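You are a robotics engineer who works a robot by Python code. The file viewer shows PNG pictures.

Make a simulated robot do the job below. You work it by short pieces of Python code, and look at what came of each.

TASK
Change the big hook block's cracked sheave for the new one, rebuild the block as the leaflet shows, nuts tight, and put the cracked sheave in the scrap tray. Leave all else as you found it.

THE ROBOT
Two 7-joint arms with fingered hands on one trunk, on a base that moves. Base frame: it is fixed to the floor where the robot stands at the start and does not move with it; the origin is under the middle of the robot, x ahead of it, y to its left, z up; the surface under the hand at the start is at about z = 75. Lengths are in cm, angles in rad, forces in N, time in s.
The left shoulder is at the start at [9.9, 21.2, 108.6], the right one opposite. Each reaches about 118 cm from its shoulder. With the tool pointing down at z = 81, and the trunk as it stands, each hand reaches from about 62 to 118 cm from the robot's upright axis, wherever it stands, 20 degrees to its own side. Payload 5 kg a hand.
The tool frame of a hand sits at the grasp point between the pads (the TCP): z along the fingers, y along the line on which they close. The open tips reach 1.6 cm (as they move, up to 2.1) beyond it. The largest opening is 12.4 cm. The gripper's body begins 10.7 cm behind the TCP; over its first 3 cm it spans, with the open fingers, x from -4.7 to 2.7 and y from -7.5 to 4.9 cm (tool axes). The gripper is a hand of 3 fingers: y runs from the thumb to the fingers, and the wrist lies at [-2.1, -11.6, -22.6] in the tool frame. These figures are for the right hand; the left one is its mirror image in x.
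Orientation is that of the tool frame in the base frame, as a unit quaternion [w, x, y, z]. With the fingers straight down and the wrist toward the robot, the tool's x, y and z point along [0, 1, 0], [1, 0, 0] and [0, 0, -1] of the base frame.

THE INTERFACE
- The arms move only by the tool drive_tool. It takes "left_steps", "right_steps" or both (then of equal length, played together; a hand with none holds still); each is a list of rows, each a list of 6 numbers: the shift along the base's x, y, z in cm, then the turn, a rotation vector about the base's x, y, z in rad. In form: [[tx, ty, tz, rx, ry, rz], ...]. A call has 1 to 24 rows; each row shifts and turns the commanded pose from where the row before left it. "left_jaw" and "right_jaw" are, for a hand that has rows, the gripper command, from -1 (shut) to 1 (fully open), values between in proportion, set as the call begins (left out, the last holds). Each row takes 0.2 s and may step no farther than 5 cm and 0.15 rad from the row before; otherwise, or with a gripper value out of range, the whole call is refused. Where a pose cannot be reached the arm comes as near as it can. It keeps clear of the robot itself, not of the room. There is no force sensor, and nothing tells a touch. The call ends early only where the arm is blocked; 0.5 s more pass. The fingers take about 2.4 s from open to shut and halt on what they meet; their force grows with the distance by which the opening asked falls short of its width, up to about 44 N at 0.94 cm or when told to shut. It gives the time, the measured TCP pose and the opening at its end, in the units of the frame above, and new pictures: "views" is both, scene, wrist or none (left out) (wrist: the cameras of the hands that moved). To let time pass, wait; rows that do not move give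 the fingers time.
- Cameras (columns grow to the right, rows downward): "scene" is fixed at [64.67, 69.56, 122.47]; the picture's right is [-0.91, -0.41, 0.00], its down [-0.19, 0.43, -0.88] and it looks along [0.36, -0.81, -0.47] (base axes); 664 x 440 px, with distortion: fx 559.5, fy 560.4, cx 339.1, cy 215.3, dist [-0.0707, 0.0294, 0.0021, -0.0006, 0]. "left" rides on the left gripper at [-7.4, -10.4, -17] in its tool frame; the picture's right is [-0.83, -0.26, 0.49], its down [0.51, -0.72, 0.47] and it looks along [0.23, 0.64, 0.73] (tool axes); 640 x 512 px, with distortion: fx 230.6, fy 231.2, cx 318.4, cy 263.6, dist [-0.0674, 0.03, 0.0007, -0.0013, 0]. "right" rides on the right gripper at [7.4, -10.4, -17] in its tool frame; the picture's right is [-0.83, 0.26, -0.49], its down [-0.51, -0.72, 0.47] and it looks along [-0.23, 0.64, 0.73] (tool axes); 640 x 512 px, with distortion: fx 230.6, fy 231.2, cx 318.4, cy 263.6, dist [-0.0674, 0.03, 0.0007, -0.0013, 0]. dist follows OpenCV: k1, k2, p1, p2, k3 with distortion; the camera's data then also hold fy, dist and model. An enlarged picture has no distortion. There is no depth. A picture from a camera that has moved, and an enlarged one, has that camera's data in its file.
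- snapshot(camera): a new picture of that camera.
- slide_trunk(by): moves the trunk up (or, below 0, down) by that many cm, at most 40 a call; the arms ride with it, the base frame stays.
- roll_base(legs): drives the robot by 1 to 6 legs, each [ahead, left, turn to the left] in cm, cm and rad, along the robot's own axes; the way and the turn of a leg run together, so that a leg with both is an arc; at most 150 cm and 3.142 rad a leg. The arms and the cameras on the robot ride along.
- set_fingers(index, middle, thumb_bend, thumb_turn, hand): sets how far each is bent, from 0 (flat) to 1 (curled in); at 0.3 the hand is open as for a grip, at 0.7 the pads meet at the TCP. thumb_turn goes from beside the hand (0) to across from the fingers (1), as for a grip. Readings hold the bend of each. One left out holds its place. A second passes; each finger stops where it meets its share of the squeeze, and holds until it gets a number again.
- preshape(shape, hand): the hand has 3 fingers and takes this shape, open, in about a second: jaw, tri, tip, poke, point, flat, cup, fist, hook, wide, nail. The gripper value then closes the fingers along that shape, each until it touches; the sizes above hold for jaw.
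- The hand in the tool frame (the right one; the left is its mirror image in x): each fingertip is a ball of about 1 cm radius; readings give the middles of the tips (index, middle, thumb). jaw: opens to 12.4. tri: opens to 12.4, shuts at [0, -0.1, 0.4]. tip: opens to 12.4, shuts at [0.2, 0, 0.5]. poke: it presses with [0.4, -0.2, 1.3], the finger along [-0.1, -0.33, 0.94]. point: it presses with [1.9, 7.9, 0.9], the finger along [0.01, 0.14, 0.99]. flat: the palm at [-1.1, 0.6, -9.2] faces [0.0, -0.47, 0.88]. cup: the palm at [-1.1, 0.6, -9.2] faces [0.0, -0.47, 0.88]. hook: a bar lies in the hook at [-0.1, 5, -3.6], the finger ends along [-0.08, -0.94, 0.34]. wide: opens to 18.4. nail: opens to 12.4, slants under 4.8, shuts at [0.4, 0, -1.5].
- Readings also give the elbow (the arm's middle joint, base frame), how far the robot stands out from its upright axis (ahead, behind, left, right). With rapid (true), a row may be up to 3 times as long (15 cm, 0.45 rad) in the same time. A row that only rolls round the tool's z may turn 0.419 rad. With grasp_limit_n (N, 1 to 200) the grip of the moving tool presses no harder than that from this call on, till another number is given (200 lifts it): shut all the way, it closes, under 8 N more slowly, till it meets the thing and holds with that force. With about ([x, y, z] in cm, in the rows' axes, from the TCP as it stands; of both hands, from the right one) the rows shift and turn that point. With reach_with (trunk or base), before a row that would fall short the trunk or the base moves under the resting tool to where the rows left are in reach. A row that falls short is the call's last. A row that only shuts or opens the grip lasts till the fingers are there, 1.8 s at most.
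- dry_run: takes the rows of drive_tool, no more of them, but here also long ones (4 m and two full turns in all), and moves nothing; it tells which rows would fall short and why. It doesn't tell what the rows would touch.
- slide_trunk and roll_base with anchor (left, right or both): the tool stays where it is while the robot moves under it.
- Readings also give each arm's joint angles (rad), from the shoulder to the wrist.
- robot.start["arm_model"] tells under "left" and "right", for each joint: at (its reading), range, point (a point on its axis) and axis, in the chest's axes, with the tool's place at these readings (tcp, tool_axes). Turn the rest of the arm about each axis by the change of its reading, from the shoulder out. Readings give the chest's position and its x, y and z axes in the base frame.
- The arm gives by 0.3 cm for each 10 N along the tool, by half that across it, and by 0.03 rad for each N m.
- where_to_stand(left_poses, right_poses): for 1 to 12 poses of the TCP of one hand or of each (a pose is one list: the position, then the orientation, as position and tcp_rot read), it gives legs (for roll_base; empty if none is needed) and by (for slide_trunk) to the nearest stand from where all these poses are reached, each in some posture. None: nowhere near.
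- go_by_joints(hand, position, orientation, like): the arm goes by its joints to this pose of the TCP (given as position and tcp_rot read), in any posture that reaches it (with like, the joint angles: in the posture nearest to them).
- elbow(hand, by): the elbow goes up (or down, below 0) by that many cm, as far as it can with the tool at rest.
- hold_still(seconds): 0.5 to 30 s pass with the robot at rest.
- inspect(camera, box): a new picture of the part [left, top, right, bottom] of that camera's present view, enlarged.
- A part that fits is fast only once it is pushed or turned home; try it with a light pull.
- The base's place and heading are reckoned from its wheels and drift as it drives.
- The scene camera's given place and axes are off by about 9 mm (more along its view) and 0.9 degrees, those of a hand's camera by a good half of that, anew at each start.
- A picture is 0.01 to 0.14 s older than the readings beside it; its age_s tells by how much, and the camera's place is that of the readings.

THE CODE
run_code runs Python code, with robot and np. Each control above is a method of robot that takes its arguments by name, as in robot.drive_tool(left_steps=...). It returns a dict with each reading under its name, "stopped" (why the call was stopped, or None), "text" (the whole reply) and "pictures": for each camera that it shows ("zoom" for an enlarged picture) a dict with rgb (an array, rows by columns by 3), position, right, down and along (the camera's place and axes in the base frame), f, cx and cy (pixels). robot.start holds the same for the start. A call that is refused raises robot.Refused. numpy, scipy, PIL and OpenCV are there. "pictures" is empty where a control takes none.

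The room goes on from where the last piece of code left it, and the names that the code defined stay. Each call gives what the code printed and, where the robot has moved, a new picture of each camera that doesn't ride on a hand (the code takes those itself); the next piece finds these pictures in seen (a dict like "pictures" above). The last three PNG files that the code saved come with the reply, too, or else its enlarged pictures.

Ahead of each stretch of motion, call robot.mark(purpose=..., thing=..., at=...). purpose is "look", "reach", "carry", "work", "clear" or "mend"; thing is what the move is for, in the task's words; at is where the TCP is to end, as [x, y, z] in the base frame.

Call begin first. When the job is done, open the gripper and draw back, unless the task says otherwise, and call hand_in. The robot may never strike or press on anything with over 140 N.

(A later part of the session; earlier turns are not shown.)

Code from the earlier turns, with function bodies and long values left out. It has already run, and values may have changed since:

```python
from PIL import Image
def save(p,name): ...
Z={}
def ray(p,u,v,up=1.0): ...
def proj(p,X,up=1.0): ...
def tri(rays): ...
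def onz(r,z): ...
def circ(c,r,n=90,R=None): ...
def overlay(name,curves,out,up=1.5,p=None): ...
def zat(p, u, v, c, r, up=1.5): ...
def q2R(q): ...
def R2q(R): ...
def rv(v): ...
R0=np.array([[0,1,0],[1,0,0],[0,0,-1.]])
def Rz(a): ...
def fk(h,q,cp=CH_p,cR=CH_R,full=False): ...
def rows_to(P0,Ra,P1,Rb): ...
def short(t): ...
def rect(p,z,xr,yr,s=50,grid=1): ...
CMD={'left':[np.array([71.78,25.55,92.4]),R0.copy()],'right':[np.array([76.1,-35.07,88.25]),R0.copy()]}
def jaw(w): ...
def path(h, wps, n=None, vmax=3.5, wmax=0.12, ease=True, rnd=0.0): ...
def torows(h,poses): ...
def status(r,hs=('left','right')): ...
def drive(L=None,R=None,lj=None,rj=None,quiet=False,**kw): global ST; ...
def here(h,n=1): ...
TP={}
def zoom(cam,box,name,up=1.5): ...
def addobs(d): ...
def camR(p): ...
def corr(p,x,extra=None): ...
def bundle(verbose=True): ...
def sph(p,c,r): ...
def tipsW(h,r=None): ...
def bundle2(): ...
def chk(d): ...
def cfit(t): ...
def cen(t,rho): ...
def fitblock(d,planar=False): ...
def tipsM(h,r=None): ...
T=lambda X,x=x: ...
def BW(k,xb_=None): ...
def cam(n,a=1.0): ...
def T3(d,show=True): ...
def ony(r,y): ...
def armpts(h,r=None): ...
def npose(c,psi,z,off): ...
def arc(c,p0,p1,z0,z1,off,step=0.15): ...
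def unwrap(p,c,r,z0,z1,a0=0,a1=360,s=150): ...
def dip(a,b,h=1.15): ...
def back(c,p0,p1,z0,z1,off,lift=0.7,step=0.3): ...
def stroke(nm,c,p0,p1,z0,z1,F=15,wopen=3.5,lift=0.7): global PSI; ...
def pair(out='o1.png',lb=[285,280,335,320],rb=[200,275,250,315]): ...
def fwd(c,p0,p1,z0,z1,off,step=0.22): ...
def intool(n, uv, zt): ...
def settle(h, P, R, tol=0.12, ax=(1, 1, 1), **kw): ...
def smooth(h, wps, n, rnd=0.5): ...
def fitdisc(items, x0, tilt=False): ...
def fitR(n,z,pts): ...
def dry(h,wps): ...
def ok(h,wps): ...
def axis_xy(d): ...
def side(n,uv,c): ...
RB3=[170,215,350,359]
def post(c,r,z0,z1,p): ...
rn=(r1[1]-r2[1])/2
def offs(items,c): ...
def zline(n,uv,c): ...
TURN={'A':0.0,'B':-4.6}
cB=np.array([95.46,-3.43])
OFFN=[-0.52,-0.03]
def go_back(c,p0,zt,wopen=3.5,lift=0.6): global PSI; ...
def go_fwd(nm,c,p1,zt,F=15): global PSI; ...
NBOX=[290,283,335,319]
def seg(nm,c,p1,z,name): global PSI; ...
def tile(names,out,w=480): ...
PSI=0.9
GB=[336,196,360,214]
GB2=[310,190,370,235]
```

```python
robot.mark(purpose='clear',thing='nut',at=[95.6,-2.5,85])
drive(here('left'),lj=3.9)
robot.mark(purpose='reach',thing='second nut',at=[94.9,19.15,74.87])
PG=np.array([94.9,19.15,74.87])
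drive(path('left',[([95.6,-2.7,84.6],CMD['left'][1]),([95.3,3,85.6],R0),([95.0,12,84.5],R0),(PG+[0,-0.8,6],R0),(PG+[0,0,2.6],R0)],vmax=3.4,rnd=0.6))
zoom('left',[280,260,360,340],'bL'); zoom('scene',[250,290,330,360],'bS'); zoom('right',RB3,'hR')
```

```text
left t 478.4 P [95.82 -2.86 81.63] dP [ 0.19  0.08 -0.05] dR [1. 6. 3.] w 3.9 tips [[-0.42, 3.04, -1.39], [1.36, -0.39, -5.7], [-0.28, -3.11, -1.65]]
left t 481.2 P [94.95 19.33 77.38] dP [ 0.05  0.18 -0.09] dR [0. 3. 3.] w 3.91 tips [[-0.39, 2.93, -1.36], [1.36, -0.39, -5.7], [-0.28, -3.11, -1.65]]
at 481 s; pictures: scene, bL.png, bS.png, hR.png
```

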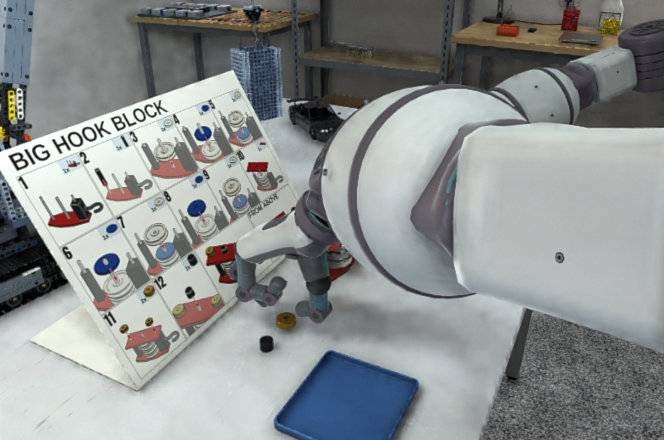

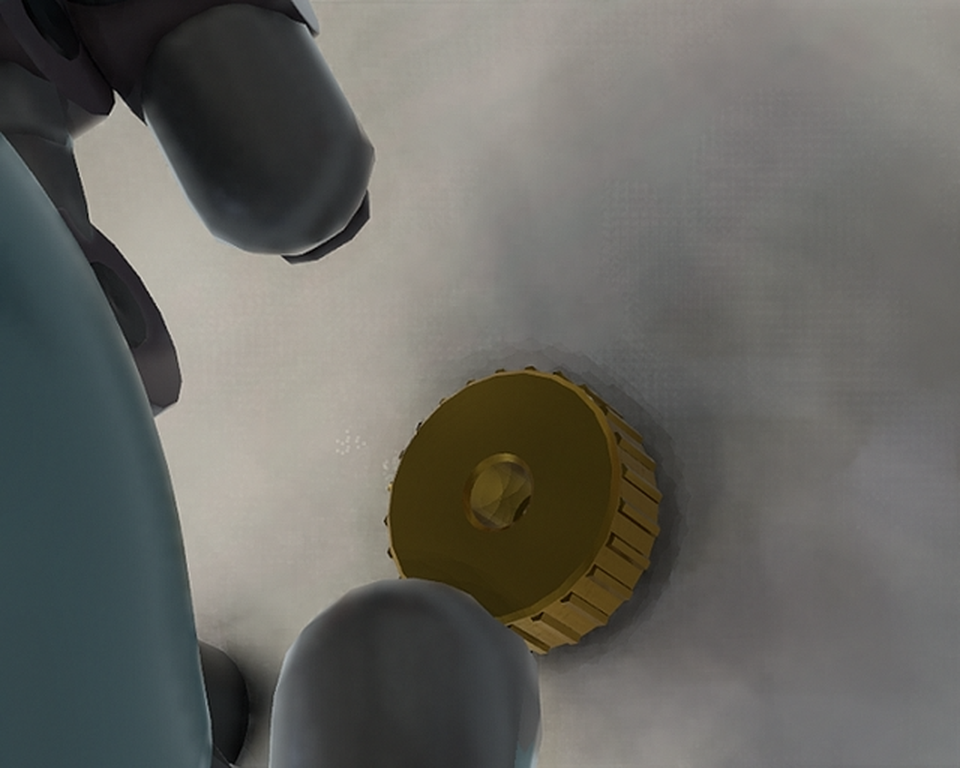

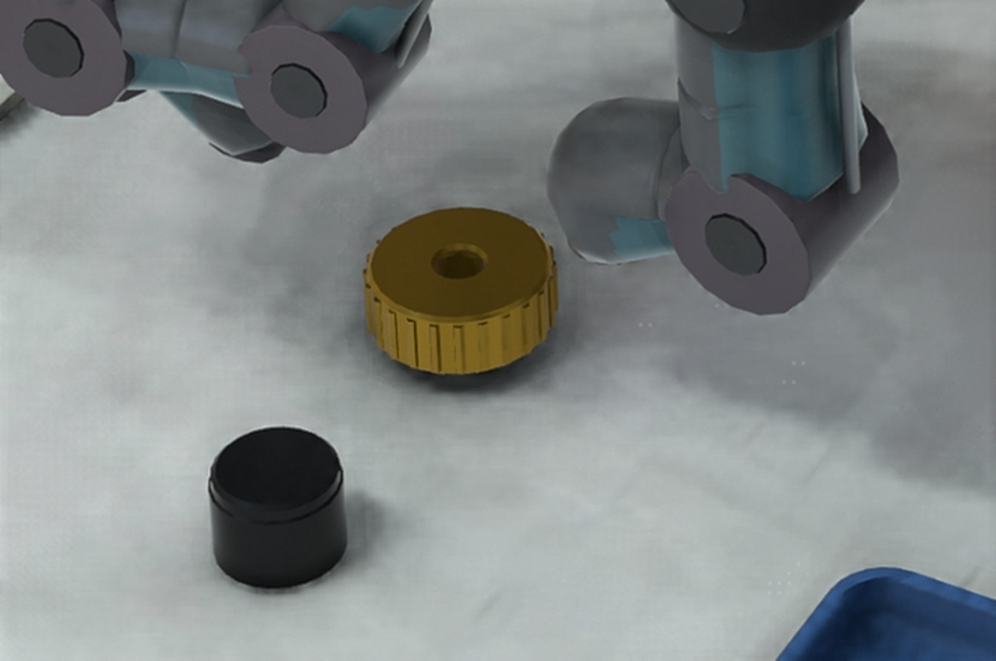

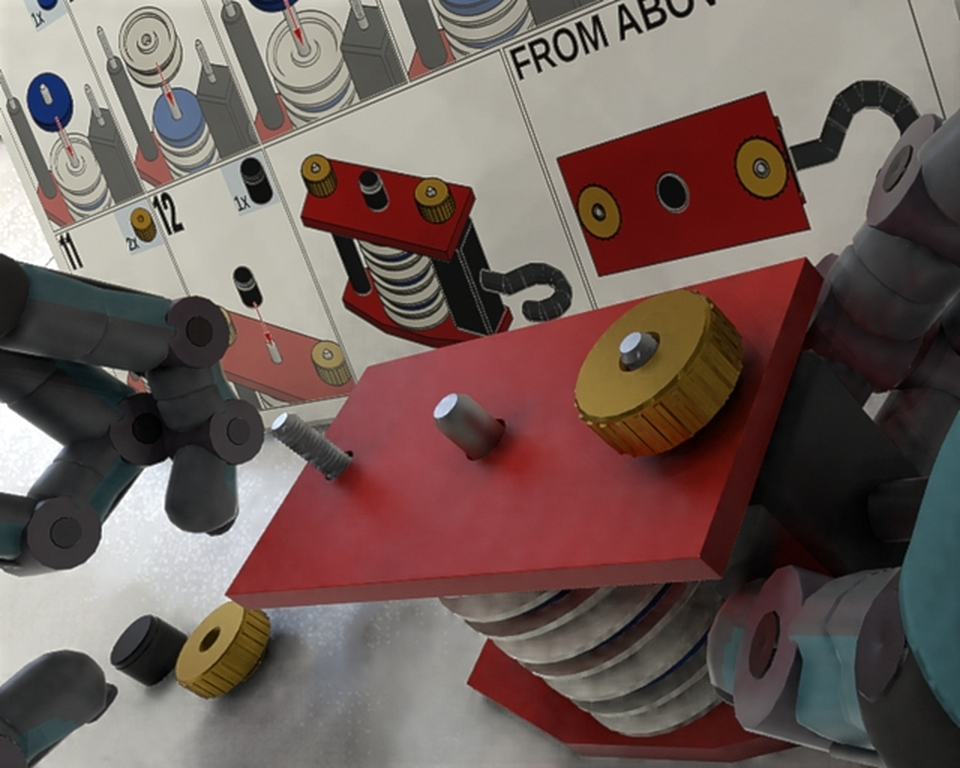

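```python
X=T3({'bL':(499,492),'bS':(460,261)}); Pm,Rm=TP['bL'][2:]; XL=onz(ray(cam('bL'),499,492,1.5),76.33); e=Rm.T@(XL-Pm); print(XL,e,Rm.T@(X-Pm))
SA=onz(ray(cam('hR'),279,420,1.5),83.28); print('stud A',SA, onz(ray(cam('topR'),272,430,1.5),83.28))
xy=CMD['left'][0][:2]+0.8*(Rm@np.array([e[0]+0.48,e[1]+0.05,0]))[:2]; print(xy)
drive([(np.array([*xy,z]),R0) for z in (76.7,75.8,75.15,74.87)])
drive(here('left'),lj=0,grasp_limit_n=12)
robot.mark(purpose='carry',thing='second nut',at=[95.0,6.0,82.1])
drive([(np.array([*xy,z]),R0) for z in (75.5,76.3,77.2)])
zoom('left',[280,260,360,340],'bL'); zoom('scene',[250,280,330,350],'bS')
```

```text
[95.06 18.63 76.28] [0.01 0.01]
[95.01 18.6  76.33] [-0.73  0.06  1.05] [-0.7   0.11  1.1 ]
stud A [95.6   6.01 83.28] [95.51  6.27 83.28]
[94.99 18.95]
left t 482.3 P [95.07 19.09 74.8 ] dP [ 0.08  0.14 -0.07] dR [0. 6. 3.] w 3.91 tips [[-0.39, 2.93, -1.36], [1.36, -0.39, -5.7], [-0.28, -3.11, -1.65]]
left t 484.0 P [95.08 19.11 74.81] dP [ 0.09  0.16 -0.06] dR [0. 3. 3.] w 1.87 tips [[-0.59, 1.73, -1.45], [1.3, -0.49, -6.42], [-0.34, -2.29, -1.63]]
left t 485.0 P [95.11 19.05 77.08] dP [ 0.12  0.1  -0.12] dR [0. 3. 3.] w 1.81 tips [[-0.56, 1.78, -1.4], [1.24, -0.36, -7.1], [-0.29, -2.2, -1.66]]
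at 485 s; pictures: scene, bL.png, bS.png
```

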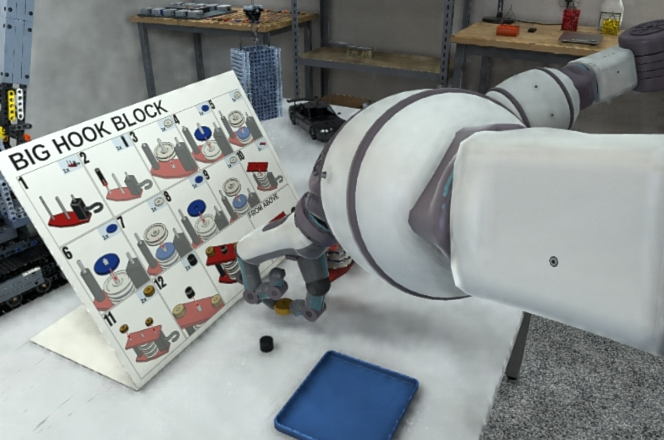

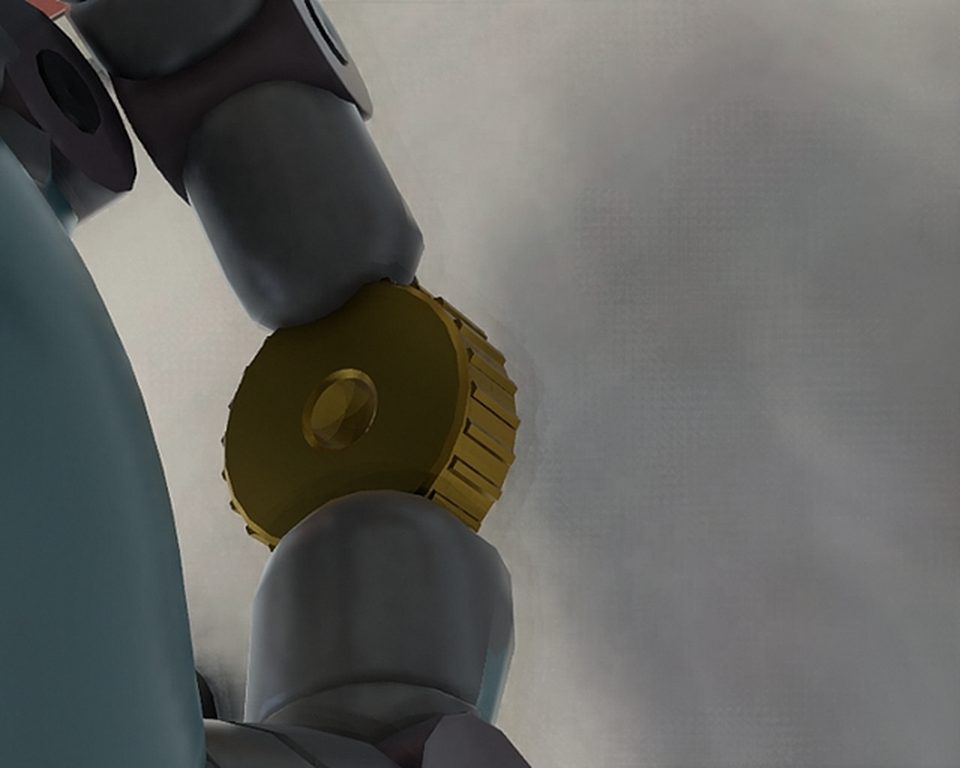

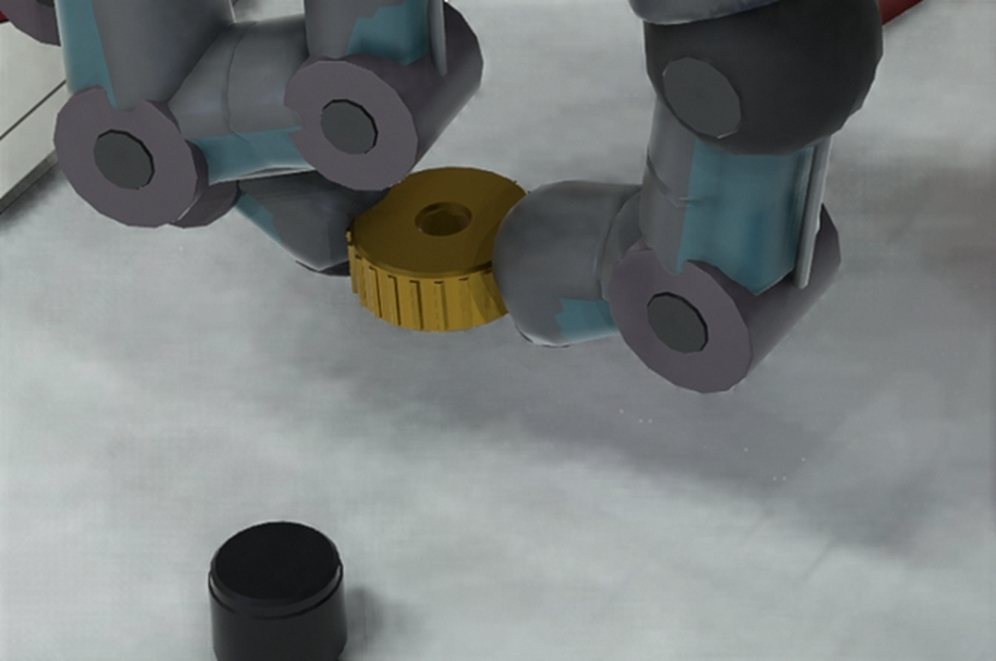

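```python
X=T3({'bL':(340,409),'bS':(444,218)}); Pm,Rm=TP['bL'][2:]; print('top in tool',Rm.T@(X-Pm))
x=fitdisc([('bL',0,1.31,[(400,285),(445,320),(465,375),(460,430),(440,480),(235,400),(224,450),(235,505),(265,540),(270,338)]),('bS',0,1.31,[(352,235),(385,192),(420,172),(460,167),(500,176),(522,192),(365,258),(400,275),(440,278),(480,270)])],X,tilt=True)
np.set_printoptions(precision=3); print(x); a=rv([x[3],x[4],0])
for n in ('bL','bS'):
    overlay(n,[circ(x[:3],1.31,R=a),circ(x[:3]+a@[0,0,-1.0],1.36,R=a),np.array([x[:3]+a@[1.36*np.cos(t),1.36*np.sin(t),dz] for t,dz in [(1.9 if n=='bS' else -1.7,-0.1),(1.9 if n=='bS' else -1.7,-1.0)]])],n+'o.png',p=cam(n))
```

```text
[95.07 18.76 78.71] [0.05 0.05]
top in tool [-0.29 -0.04 -1.63]
disc [95.03 18.74 78.67  0.    0.06] rms 0.058
[95.028 18.744 78.665  0.004  0.058]
at 485 s; pictures: bLo.png, bSo.png
```

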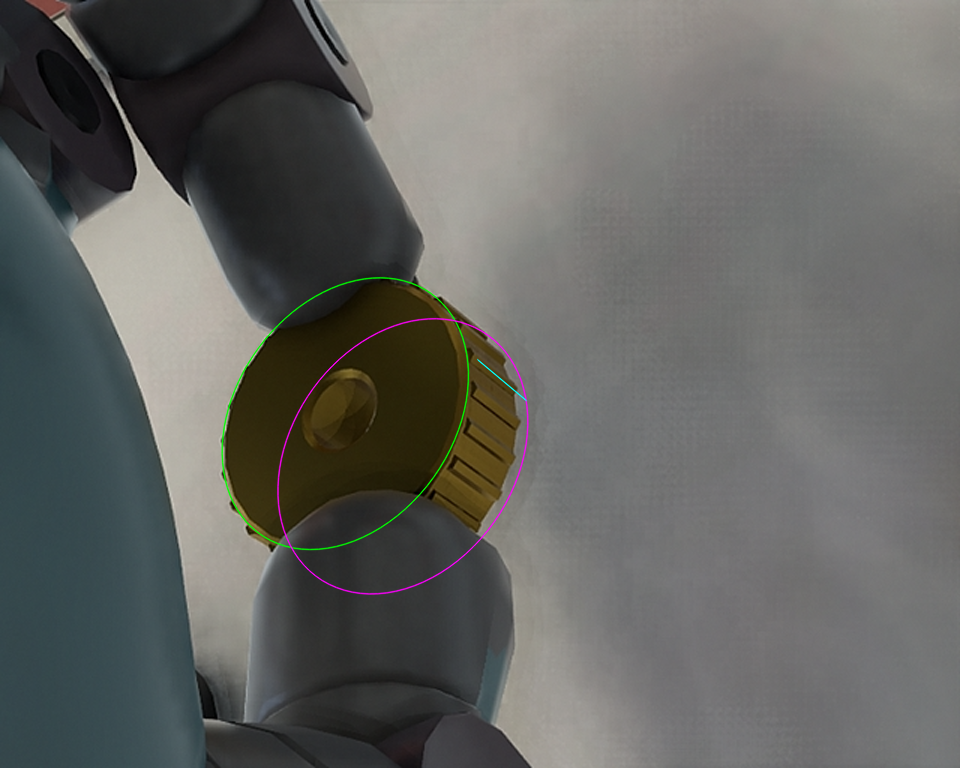

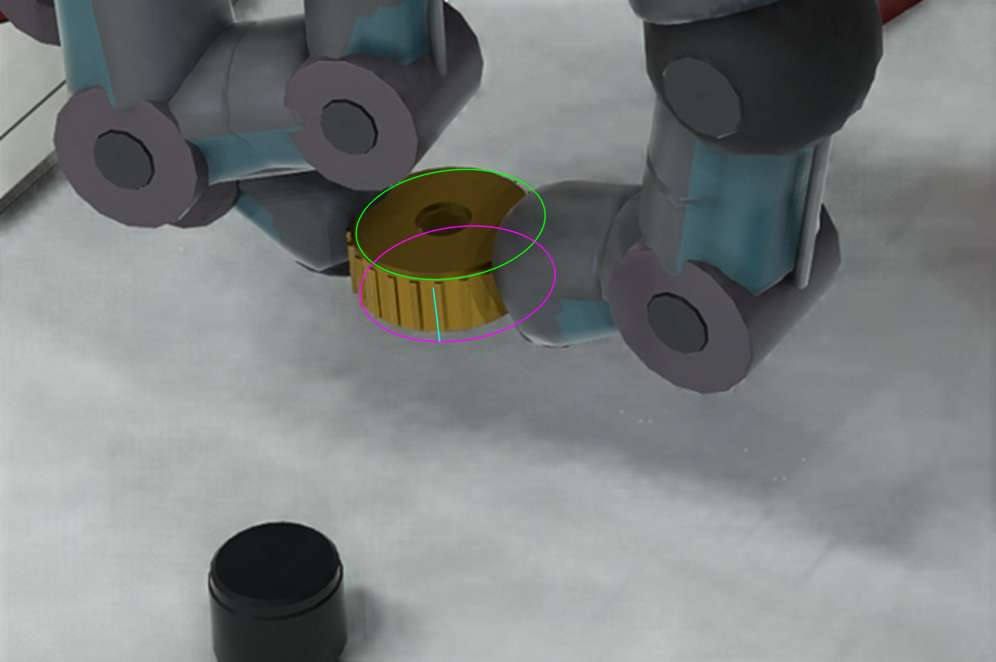

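```python
zoom('left',NBOX,'zL'); uv=proj(robot.snapshot(camera='scene')['pictures']['scene'],X)[0]; print(uv)
zoom('scene',[uv[0]-16,uv[1]-10,uv[0]+20,uv[1]+14],'zS')
for n,ts in (('zL',(-2.0,-1.7,-1.4)),('zS',(1.6,1.9,2.2))):
    overlay(n,[np.array([X+[1.36*np.cos(t),1.36*np.sin(t),dz] for dz in (-0.1,-0.9)]) for t in ts]+[circ(X,1.28)],n+'o.png',p=cam(n))
```

```text
[285.864 302.22 ]
at 485 s; pictures: zS.png, zLo.png, zSo.png
```

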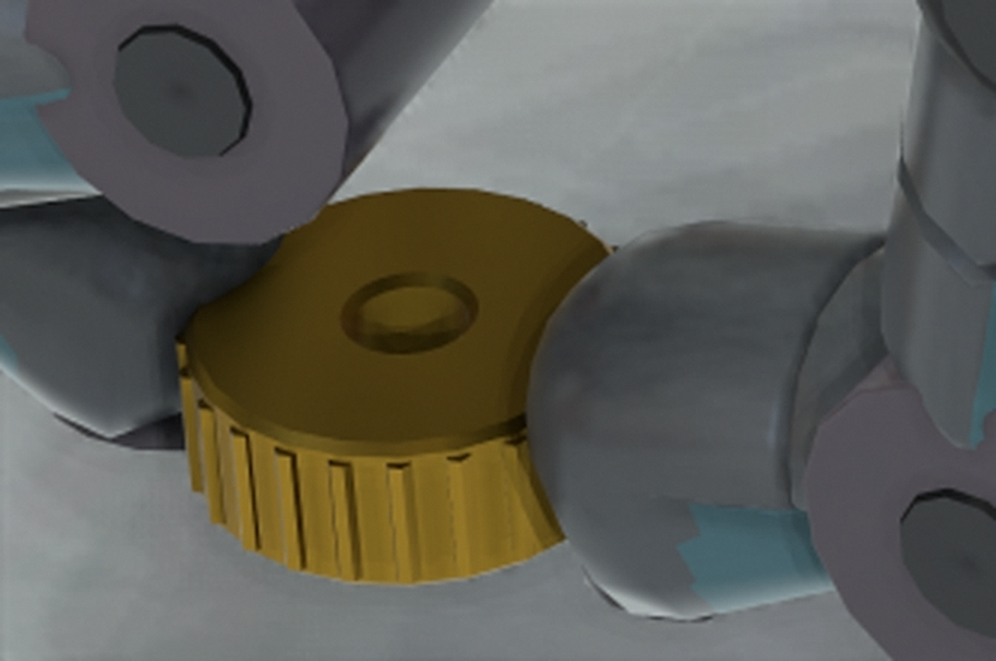

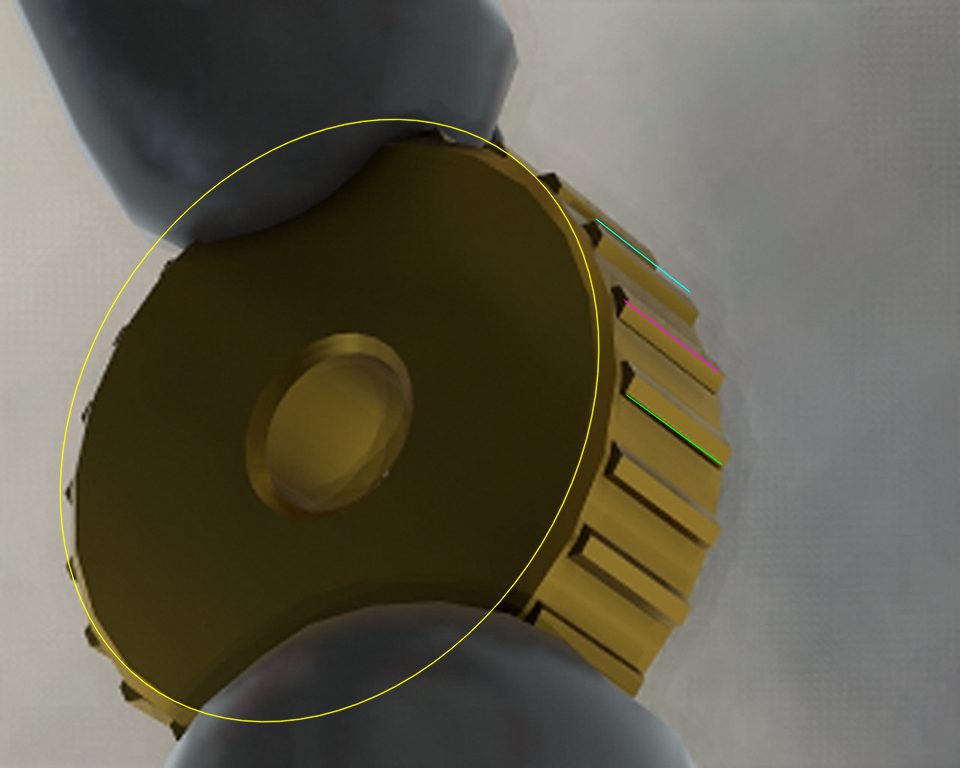

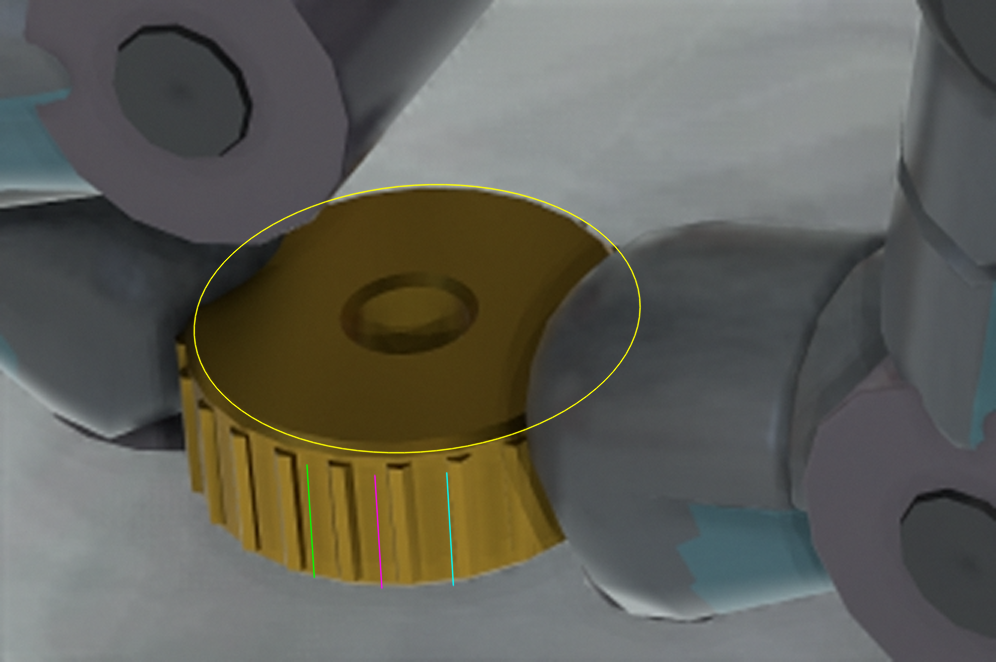

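```python
np.set_printoptions(precision=2)
cA=np.array([95.27,6.12]); OFFA=[-0.31,-0.04]
wp=[(np.array([95.0,18.6,81.0]),Rz(0.25)@R0),(np.array([95.0,15,84.9]),Rz(0.9)@R0),(np.array([95.0,9.5,85.2]),Rz(1.6)@R0),npose(cA,2.0,84.7,OFFA),npose(cA,2.1,83.6,OFFA)]
ps=path('left',wp,vmax=3.0,wmax=0.15*0.92,rnd=0.6); print(len(ps),ok('left',ps[:24]))
drive(ps)
RBA=[195,272,255,320]; SBA=[290,195,360,255]
zoom('right',RBA,'hR'); zoom('left',[285,270,355,326],'hL'); zoom('scene',SBA,'hS')
```

```text
18 ok
left t 489.2 P [95.04  6.19 83.46] dP [ 0.06  0.19 -0.14] dR [-7. -6.  1.] w 1.76 tips [[-0.53, 1.7, -1.4], [1.3, -0.34, -7.04], [-0.31, -2.29, -1.48]]
at 489 s; pictures: scene, hR.png, hL.png, hS.png
```

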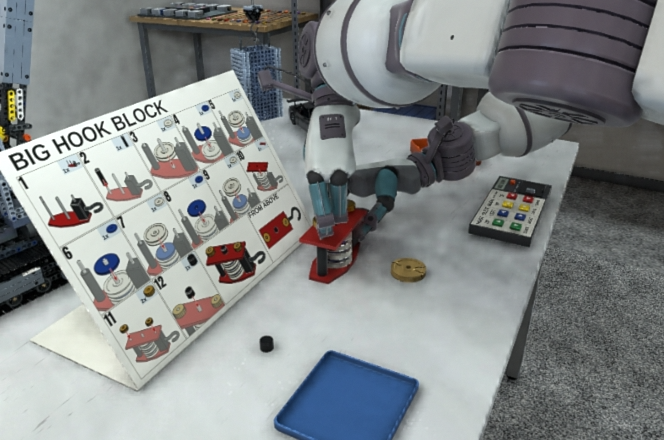

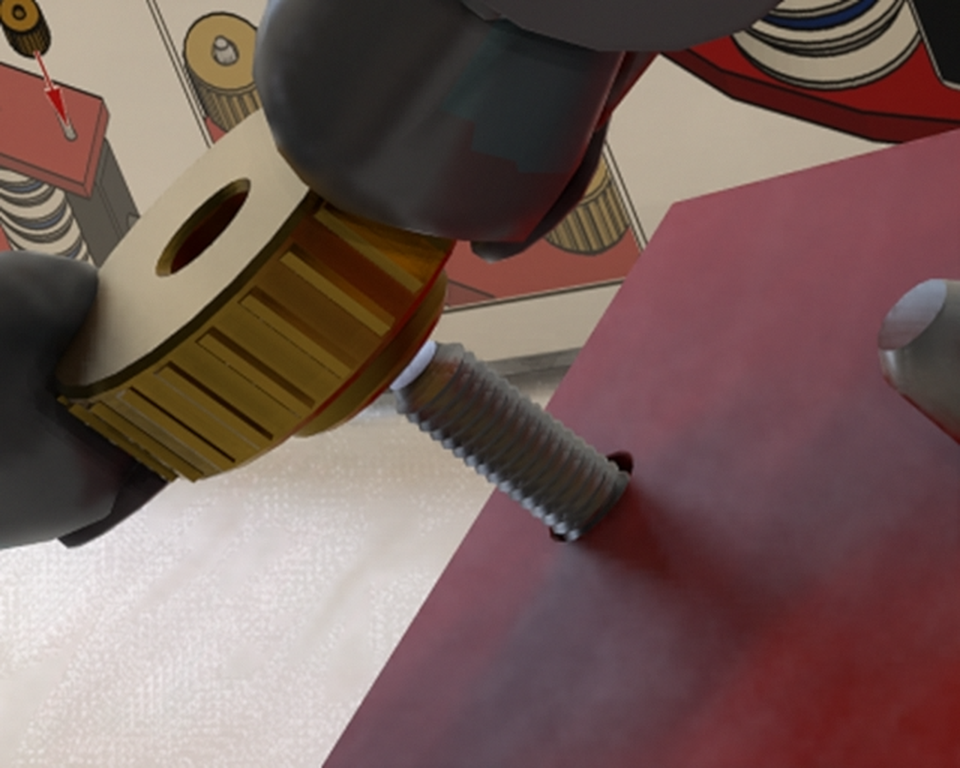

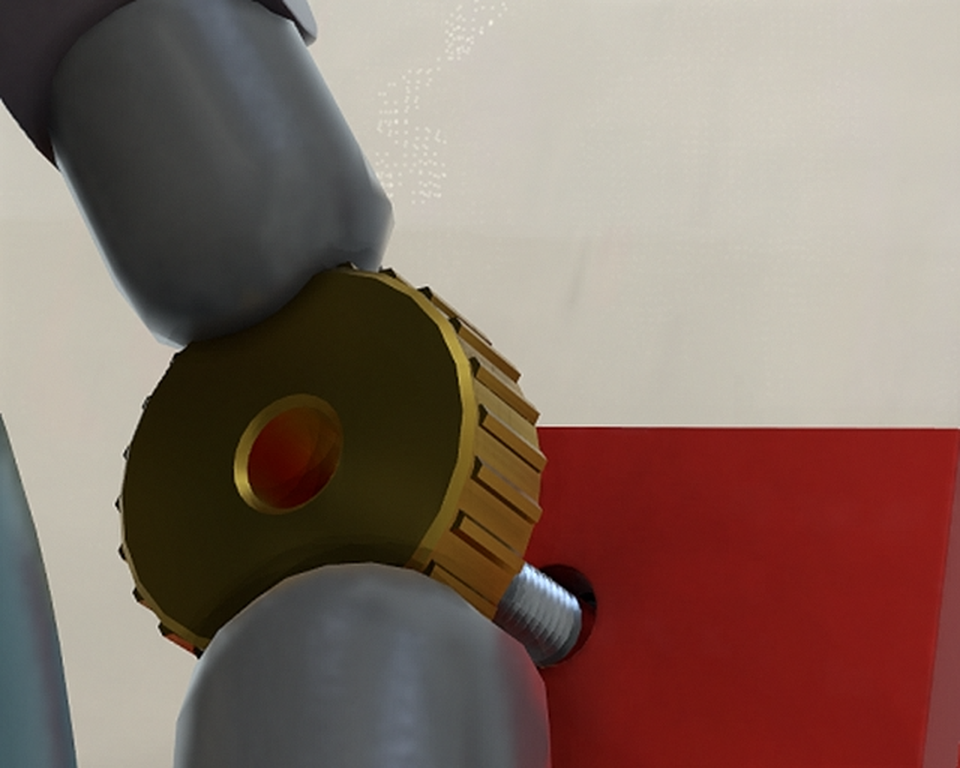

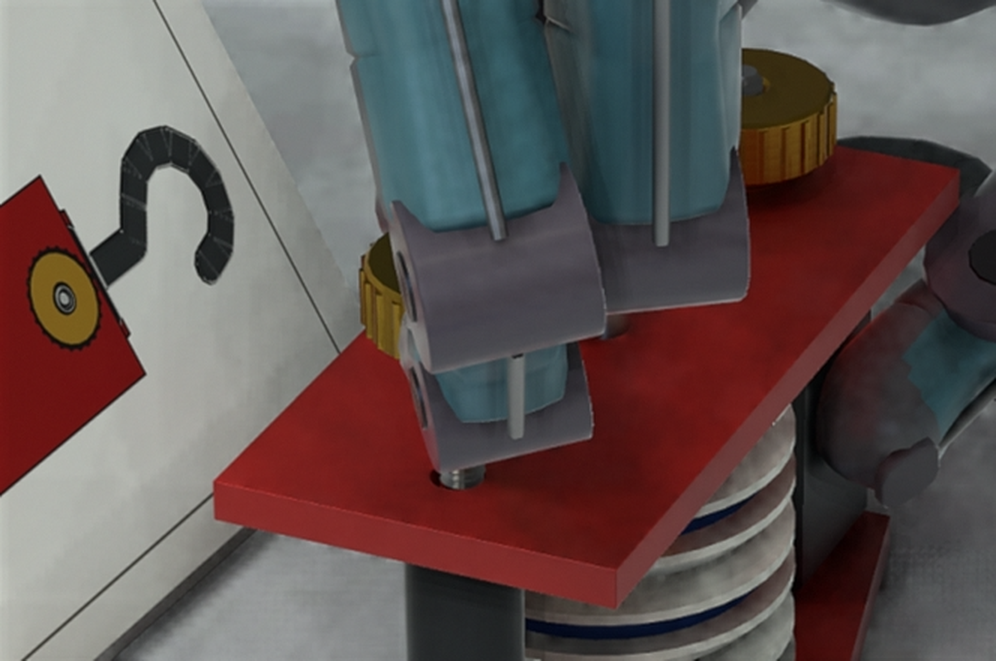

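```python
c=[95.65,6.1]
d=offs([('hR',(203,228),(412,366),0),('hS',(360,290),(462,475),-rn),('hL',(288,454),(540,617),0)],c)
X=T3({'hR':(203,228),'hL':(288,454)})
zs=zline('hR',(412,366),c); zn=zline('hR',(203,228),c); print(zs,zn, 'stud base',T3({'hR':(590,498),'hS':(459,476)}))
```

```text
offset [-0.11  0.03] [np.float64(0.11), np.float64(-0.086), np.float64(0.02)]
[95.47  6.2  84.9 ] [0.07 0.07]
[95.72  6.16 81.64] [0.07 0.07]
83.20280955485538 84.8567567753262 stud base [95.72  6.16 81.64]
at 489 s; pictures: none, as the robot has not moved
```

```python
cA=cA+np.array([0.09,-0.04])
drive([npose(cA,2.1,z,OFFA) for z in (83.55,83.35,83.1,82.85,82.65)])
zoom('right',RBA,'hR'); zoom('left',[285,270,355,326],'hL')
```

```text
left t 490.5 P [95.2   5.95 82.47] dP [ 0.13 -0.01 -0.18] dR [-7. -6.  1.] w 1.77 tips [[-0.53, 1.7, -1.4], [1.3, -0.34, -7.04], [-0.31, -2.29, -1.48]]
at 490 s; pictures: scene, hR.png, hL.png
```

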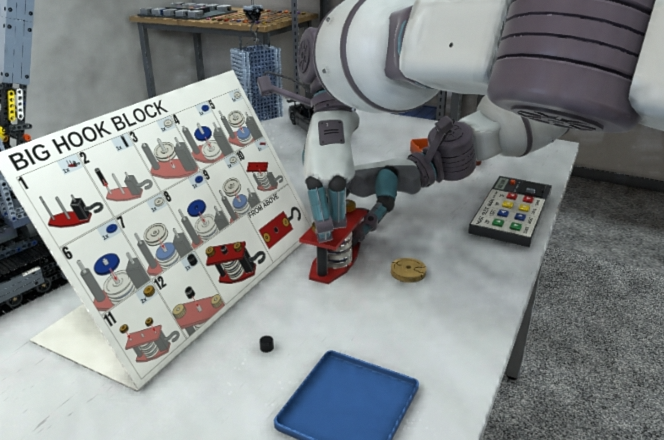

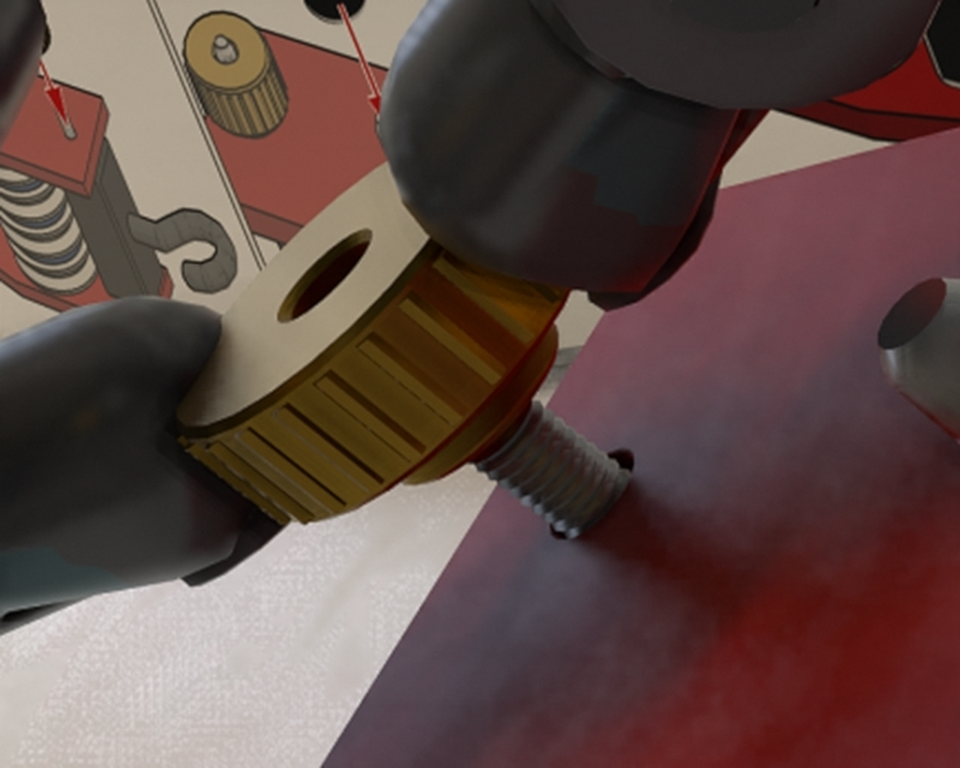

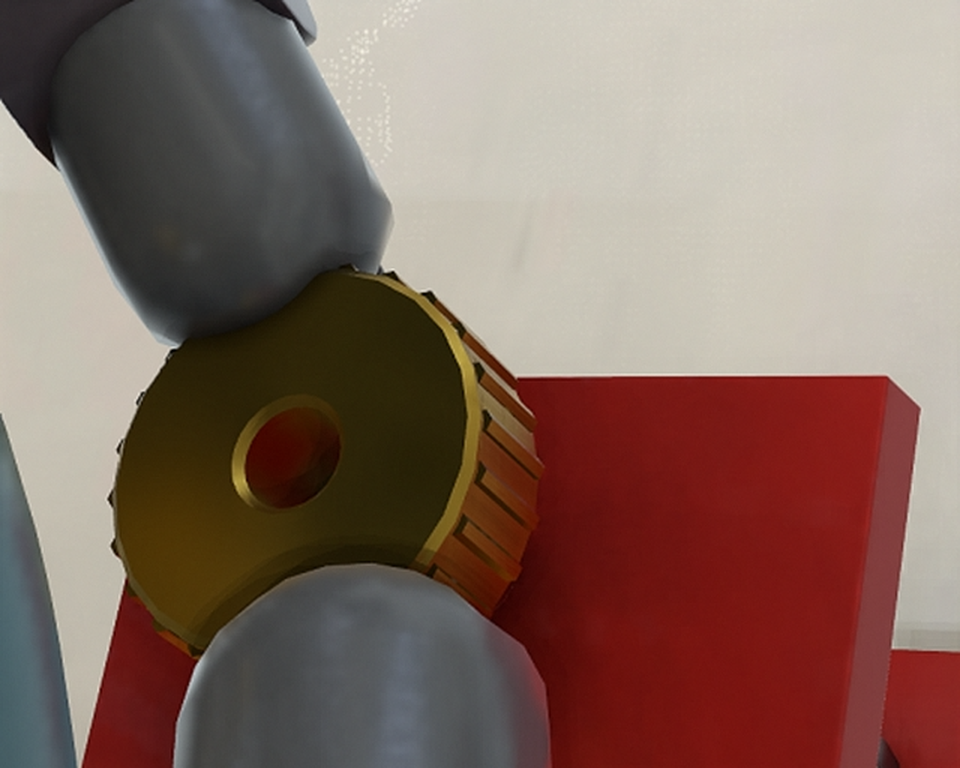

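```python
zn=zline('hR',(325,275),c); z0=CMD['left'][0][2]-(zn-zs-0.17)-0.03; print(zn-zs,z0)
cA=cA-0.07*np.array([0.86,0.5])
robot.mark(purpose='work',thing='second nut',at=[95.2,6.0,82.1])
drive([npose(cA,2.1,z,OFFA) for z in (z0+0.35,z0+0.1,z0)])
zoom('right',RBA,'h0')
r=drive(fwd(cA,2.1,-0.9,z0,z0-0.15,OFFA),rapid=True); PSI=-0.9; TURN['A']=-3.0
zoom('right',RBA,'hR'); zoom('scene',SBA,'hS')
```

```text
0.8506430196503914 81.93935698034961
left t 491.2 P [95.19  6.06 81.95] dP [0.18 0.14 0.01] dR [-7. -6.  1.] w 1.76 tips [[-0.53, 1.7, -1.4], [1.3, -0.34, -7.04], [-0.31, -2.29, -1.48]]
left t 494.7 P [95.71  6.25 81.69] dP [ 0.14  0.04 -0.1 ] dR [ 3. -1.  4.] w 1.79 tips [[-0.51, 1.68, -1.56], [1.3, -0.34, -7.04], [-0.36, -2.23, -1.55]]
at 495 s; pictures: scene, h0.png, hR.png, hS.png
```

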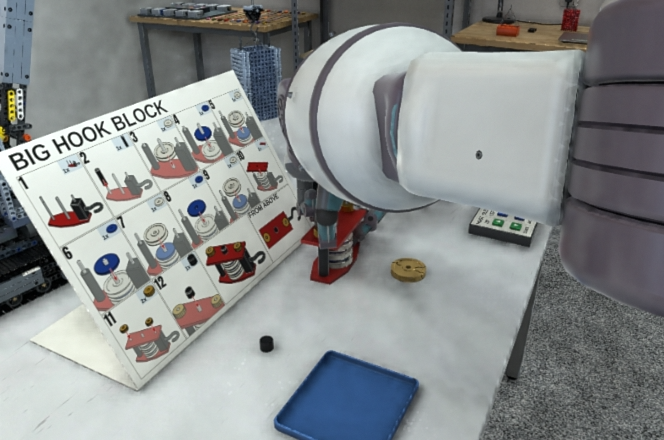

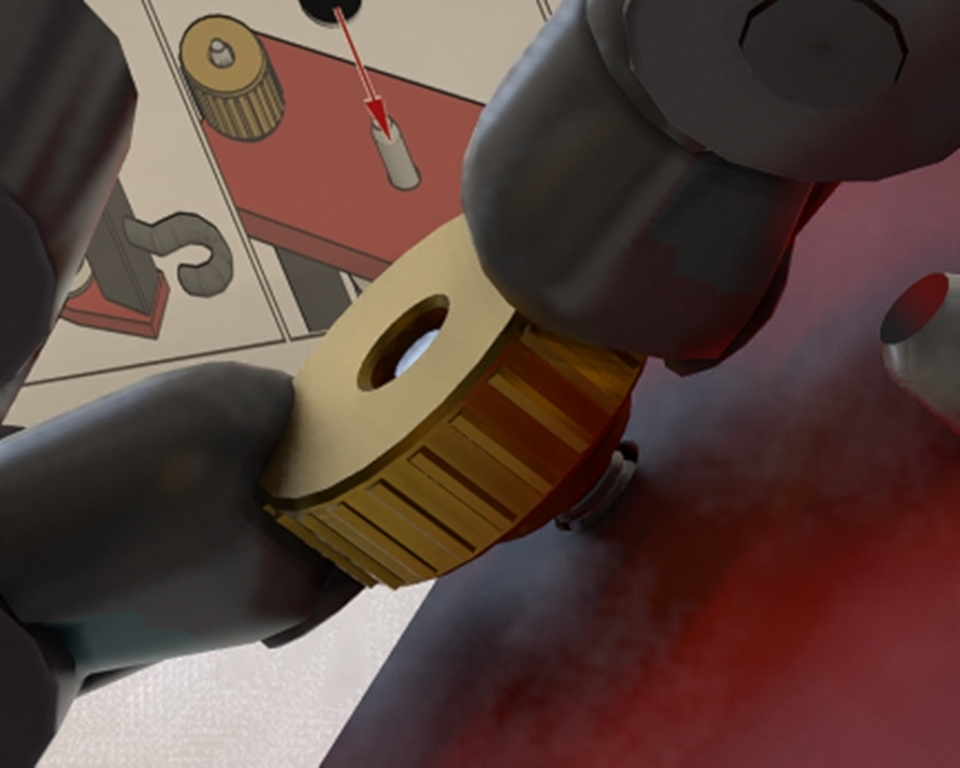

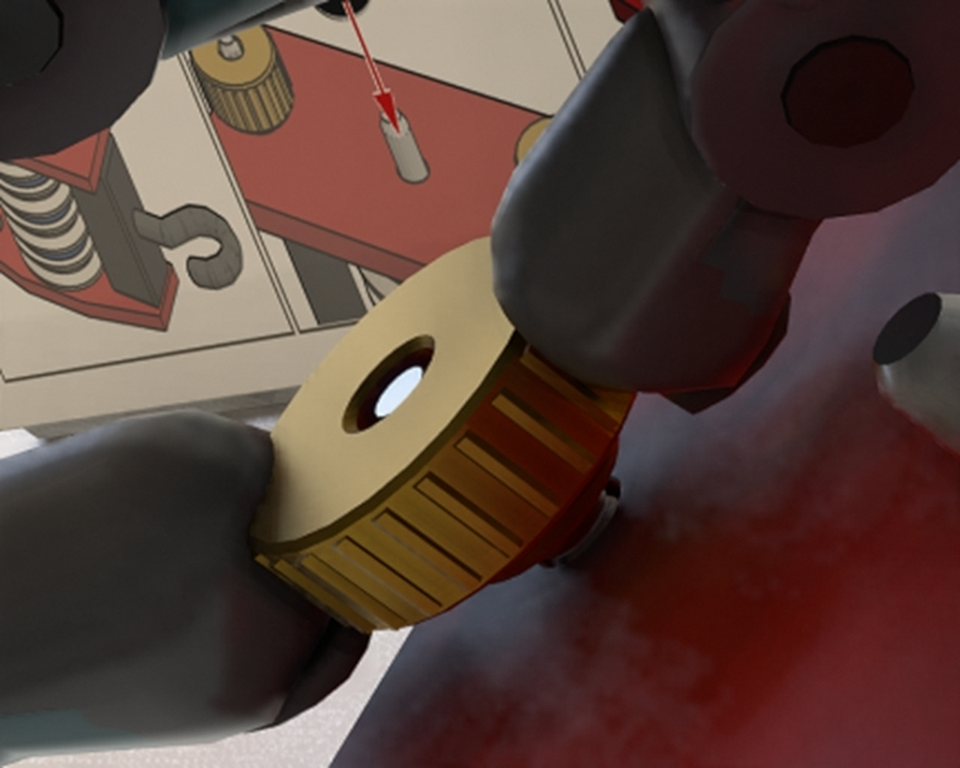

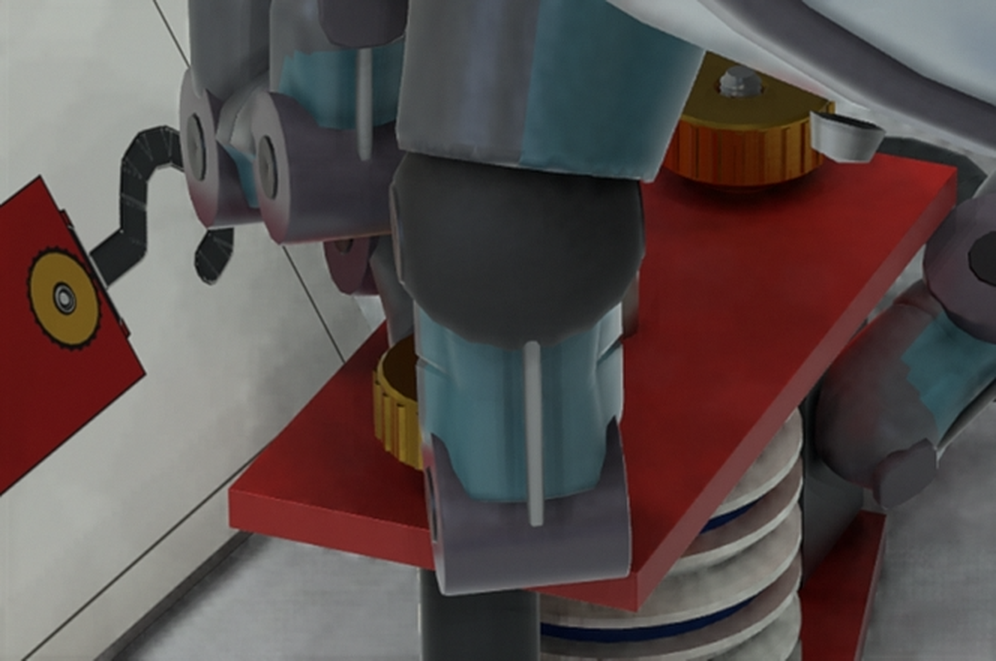

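```python
cA=np.array([95.36,6.08]); DZ={'s':-0.05,'e':0.2}
RBA2=[205,282,240,310]
go_back(cA,2.1,82.3); zoom('right',RBA2,'k0'); zoom('left',[285,270,355,326],'hL')
go_fwd('A',cA,-2.5,82.4); zoom('scene',SBA,'hS')
go_back(cA,2.1,82.3); zoom('right',RBA2,'k1')
tile(['k0','k1'],'o1.png',800); Image.open('hL.png').save('o2.png'); Image.open('hS.png').save('o3.png')
```

```text
left t 498.4 P [94.96  6.04 82.14] dP [ 0.06  0.2  -0.21] dR [-5. -4.  7.] w 3.63 tips [[-0.35, 2.85, -1.53], [1.29, -0.53, -5.71], [-0.24, -2.76, -1.61]]
left t 504.1 P [95.76  5.59 82.35] dP [ 0.11 -0.06  0.15] dR [-7. -5.  0.] w 1.81 tips [[-0.61, 1.82, -1.47], [1.26, -0.35, -6.98], [-0.28, -2.1, -1.69]]
left t 509.6 P [94.91  5.92 82.14] dP [ 0.01  0.08 -0.29] dR [-1. -2.  5.] w 3.61 tips [[-0.52, 2.89, -1.42], [1.23, -0.43, -5.67], [-0.37, -2.85, -1.57]]
at 510 s; pictures: scene, o1.png, o2.png, o3.png
```

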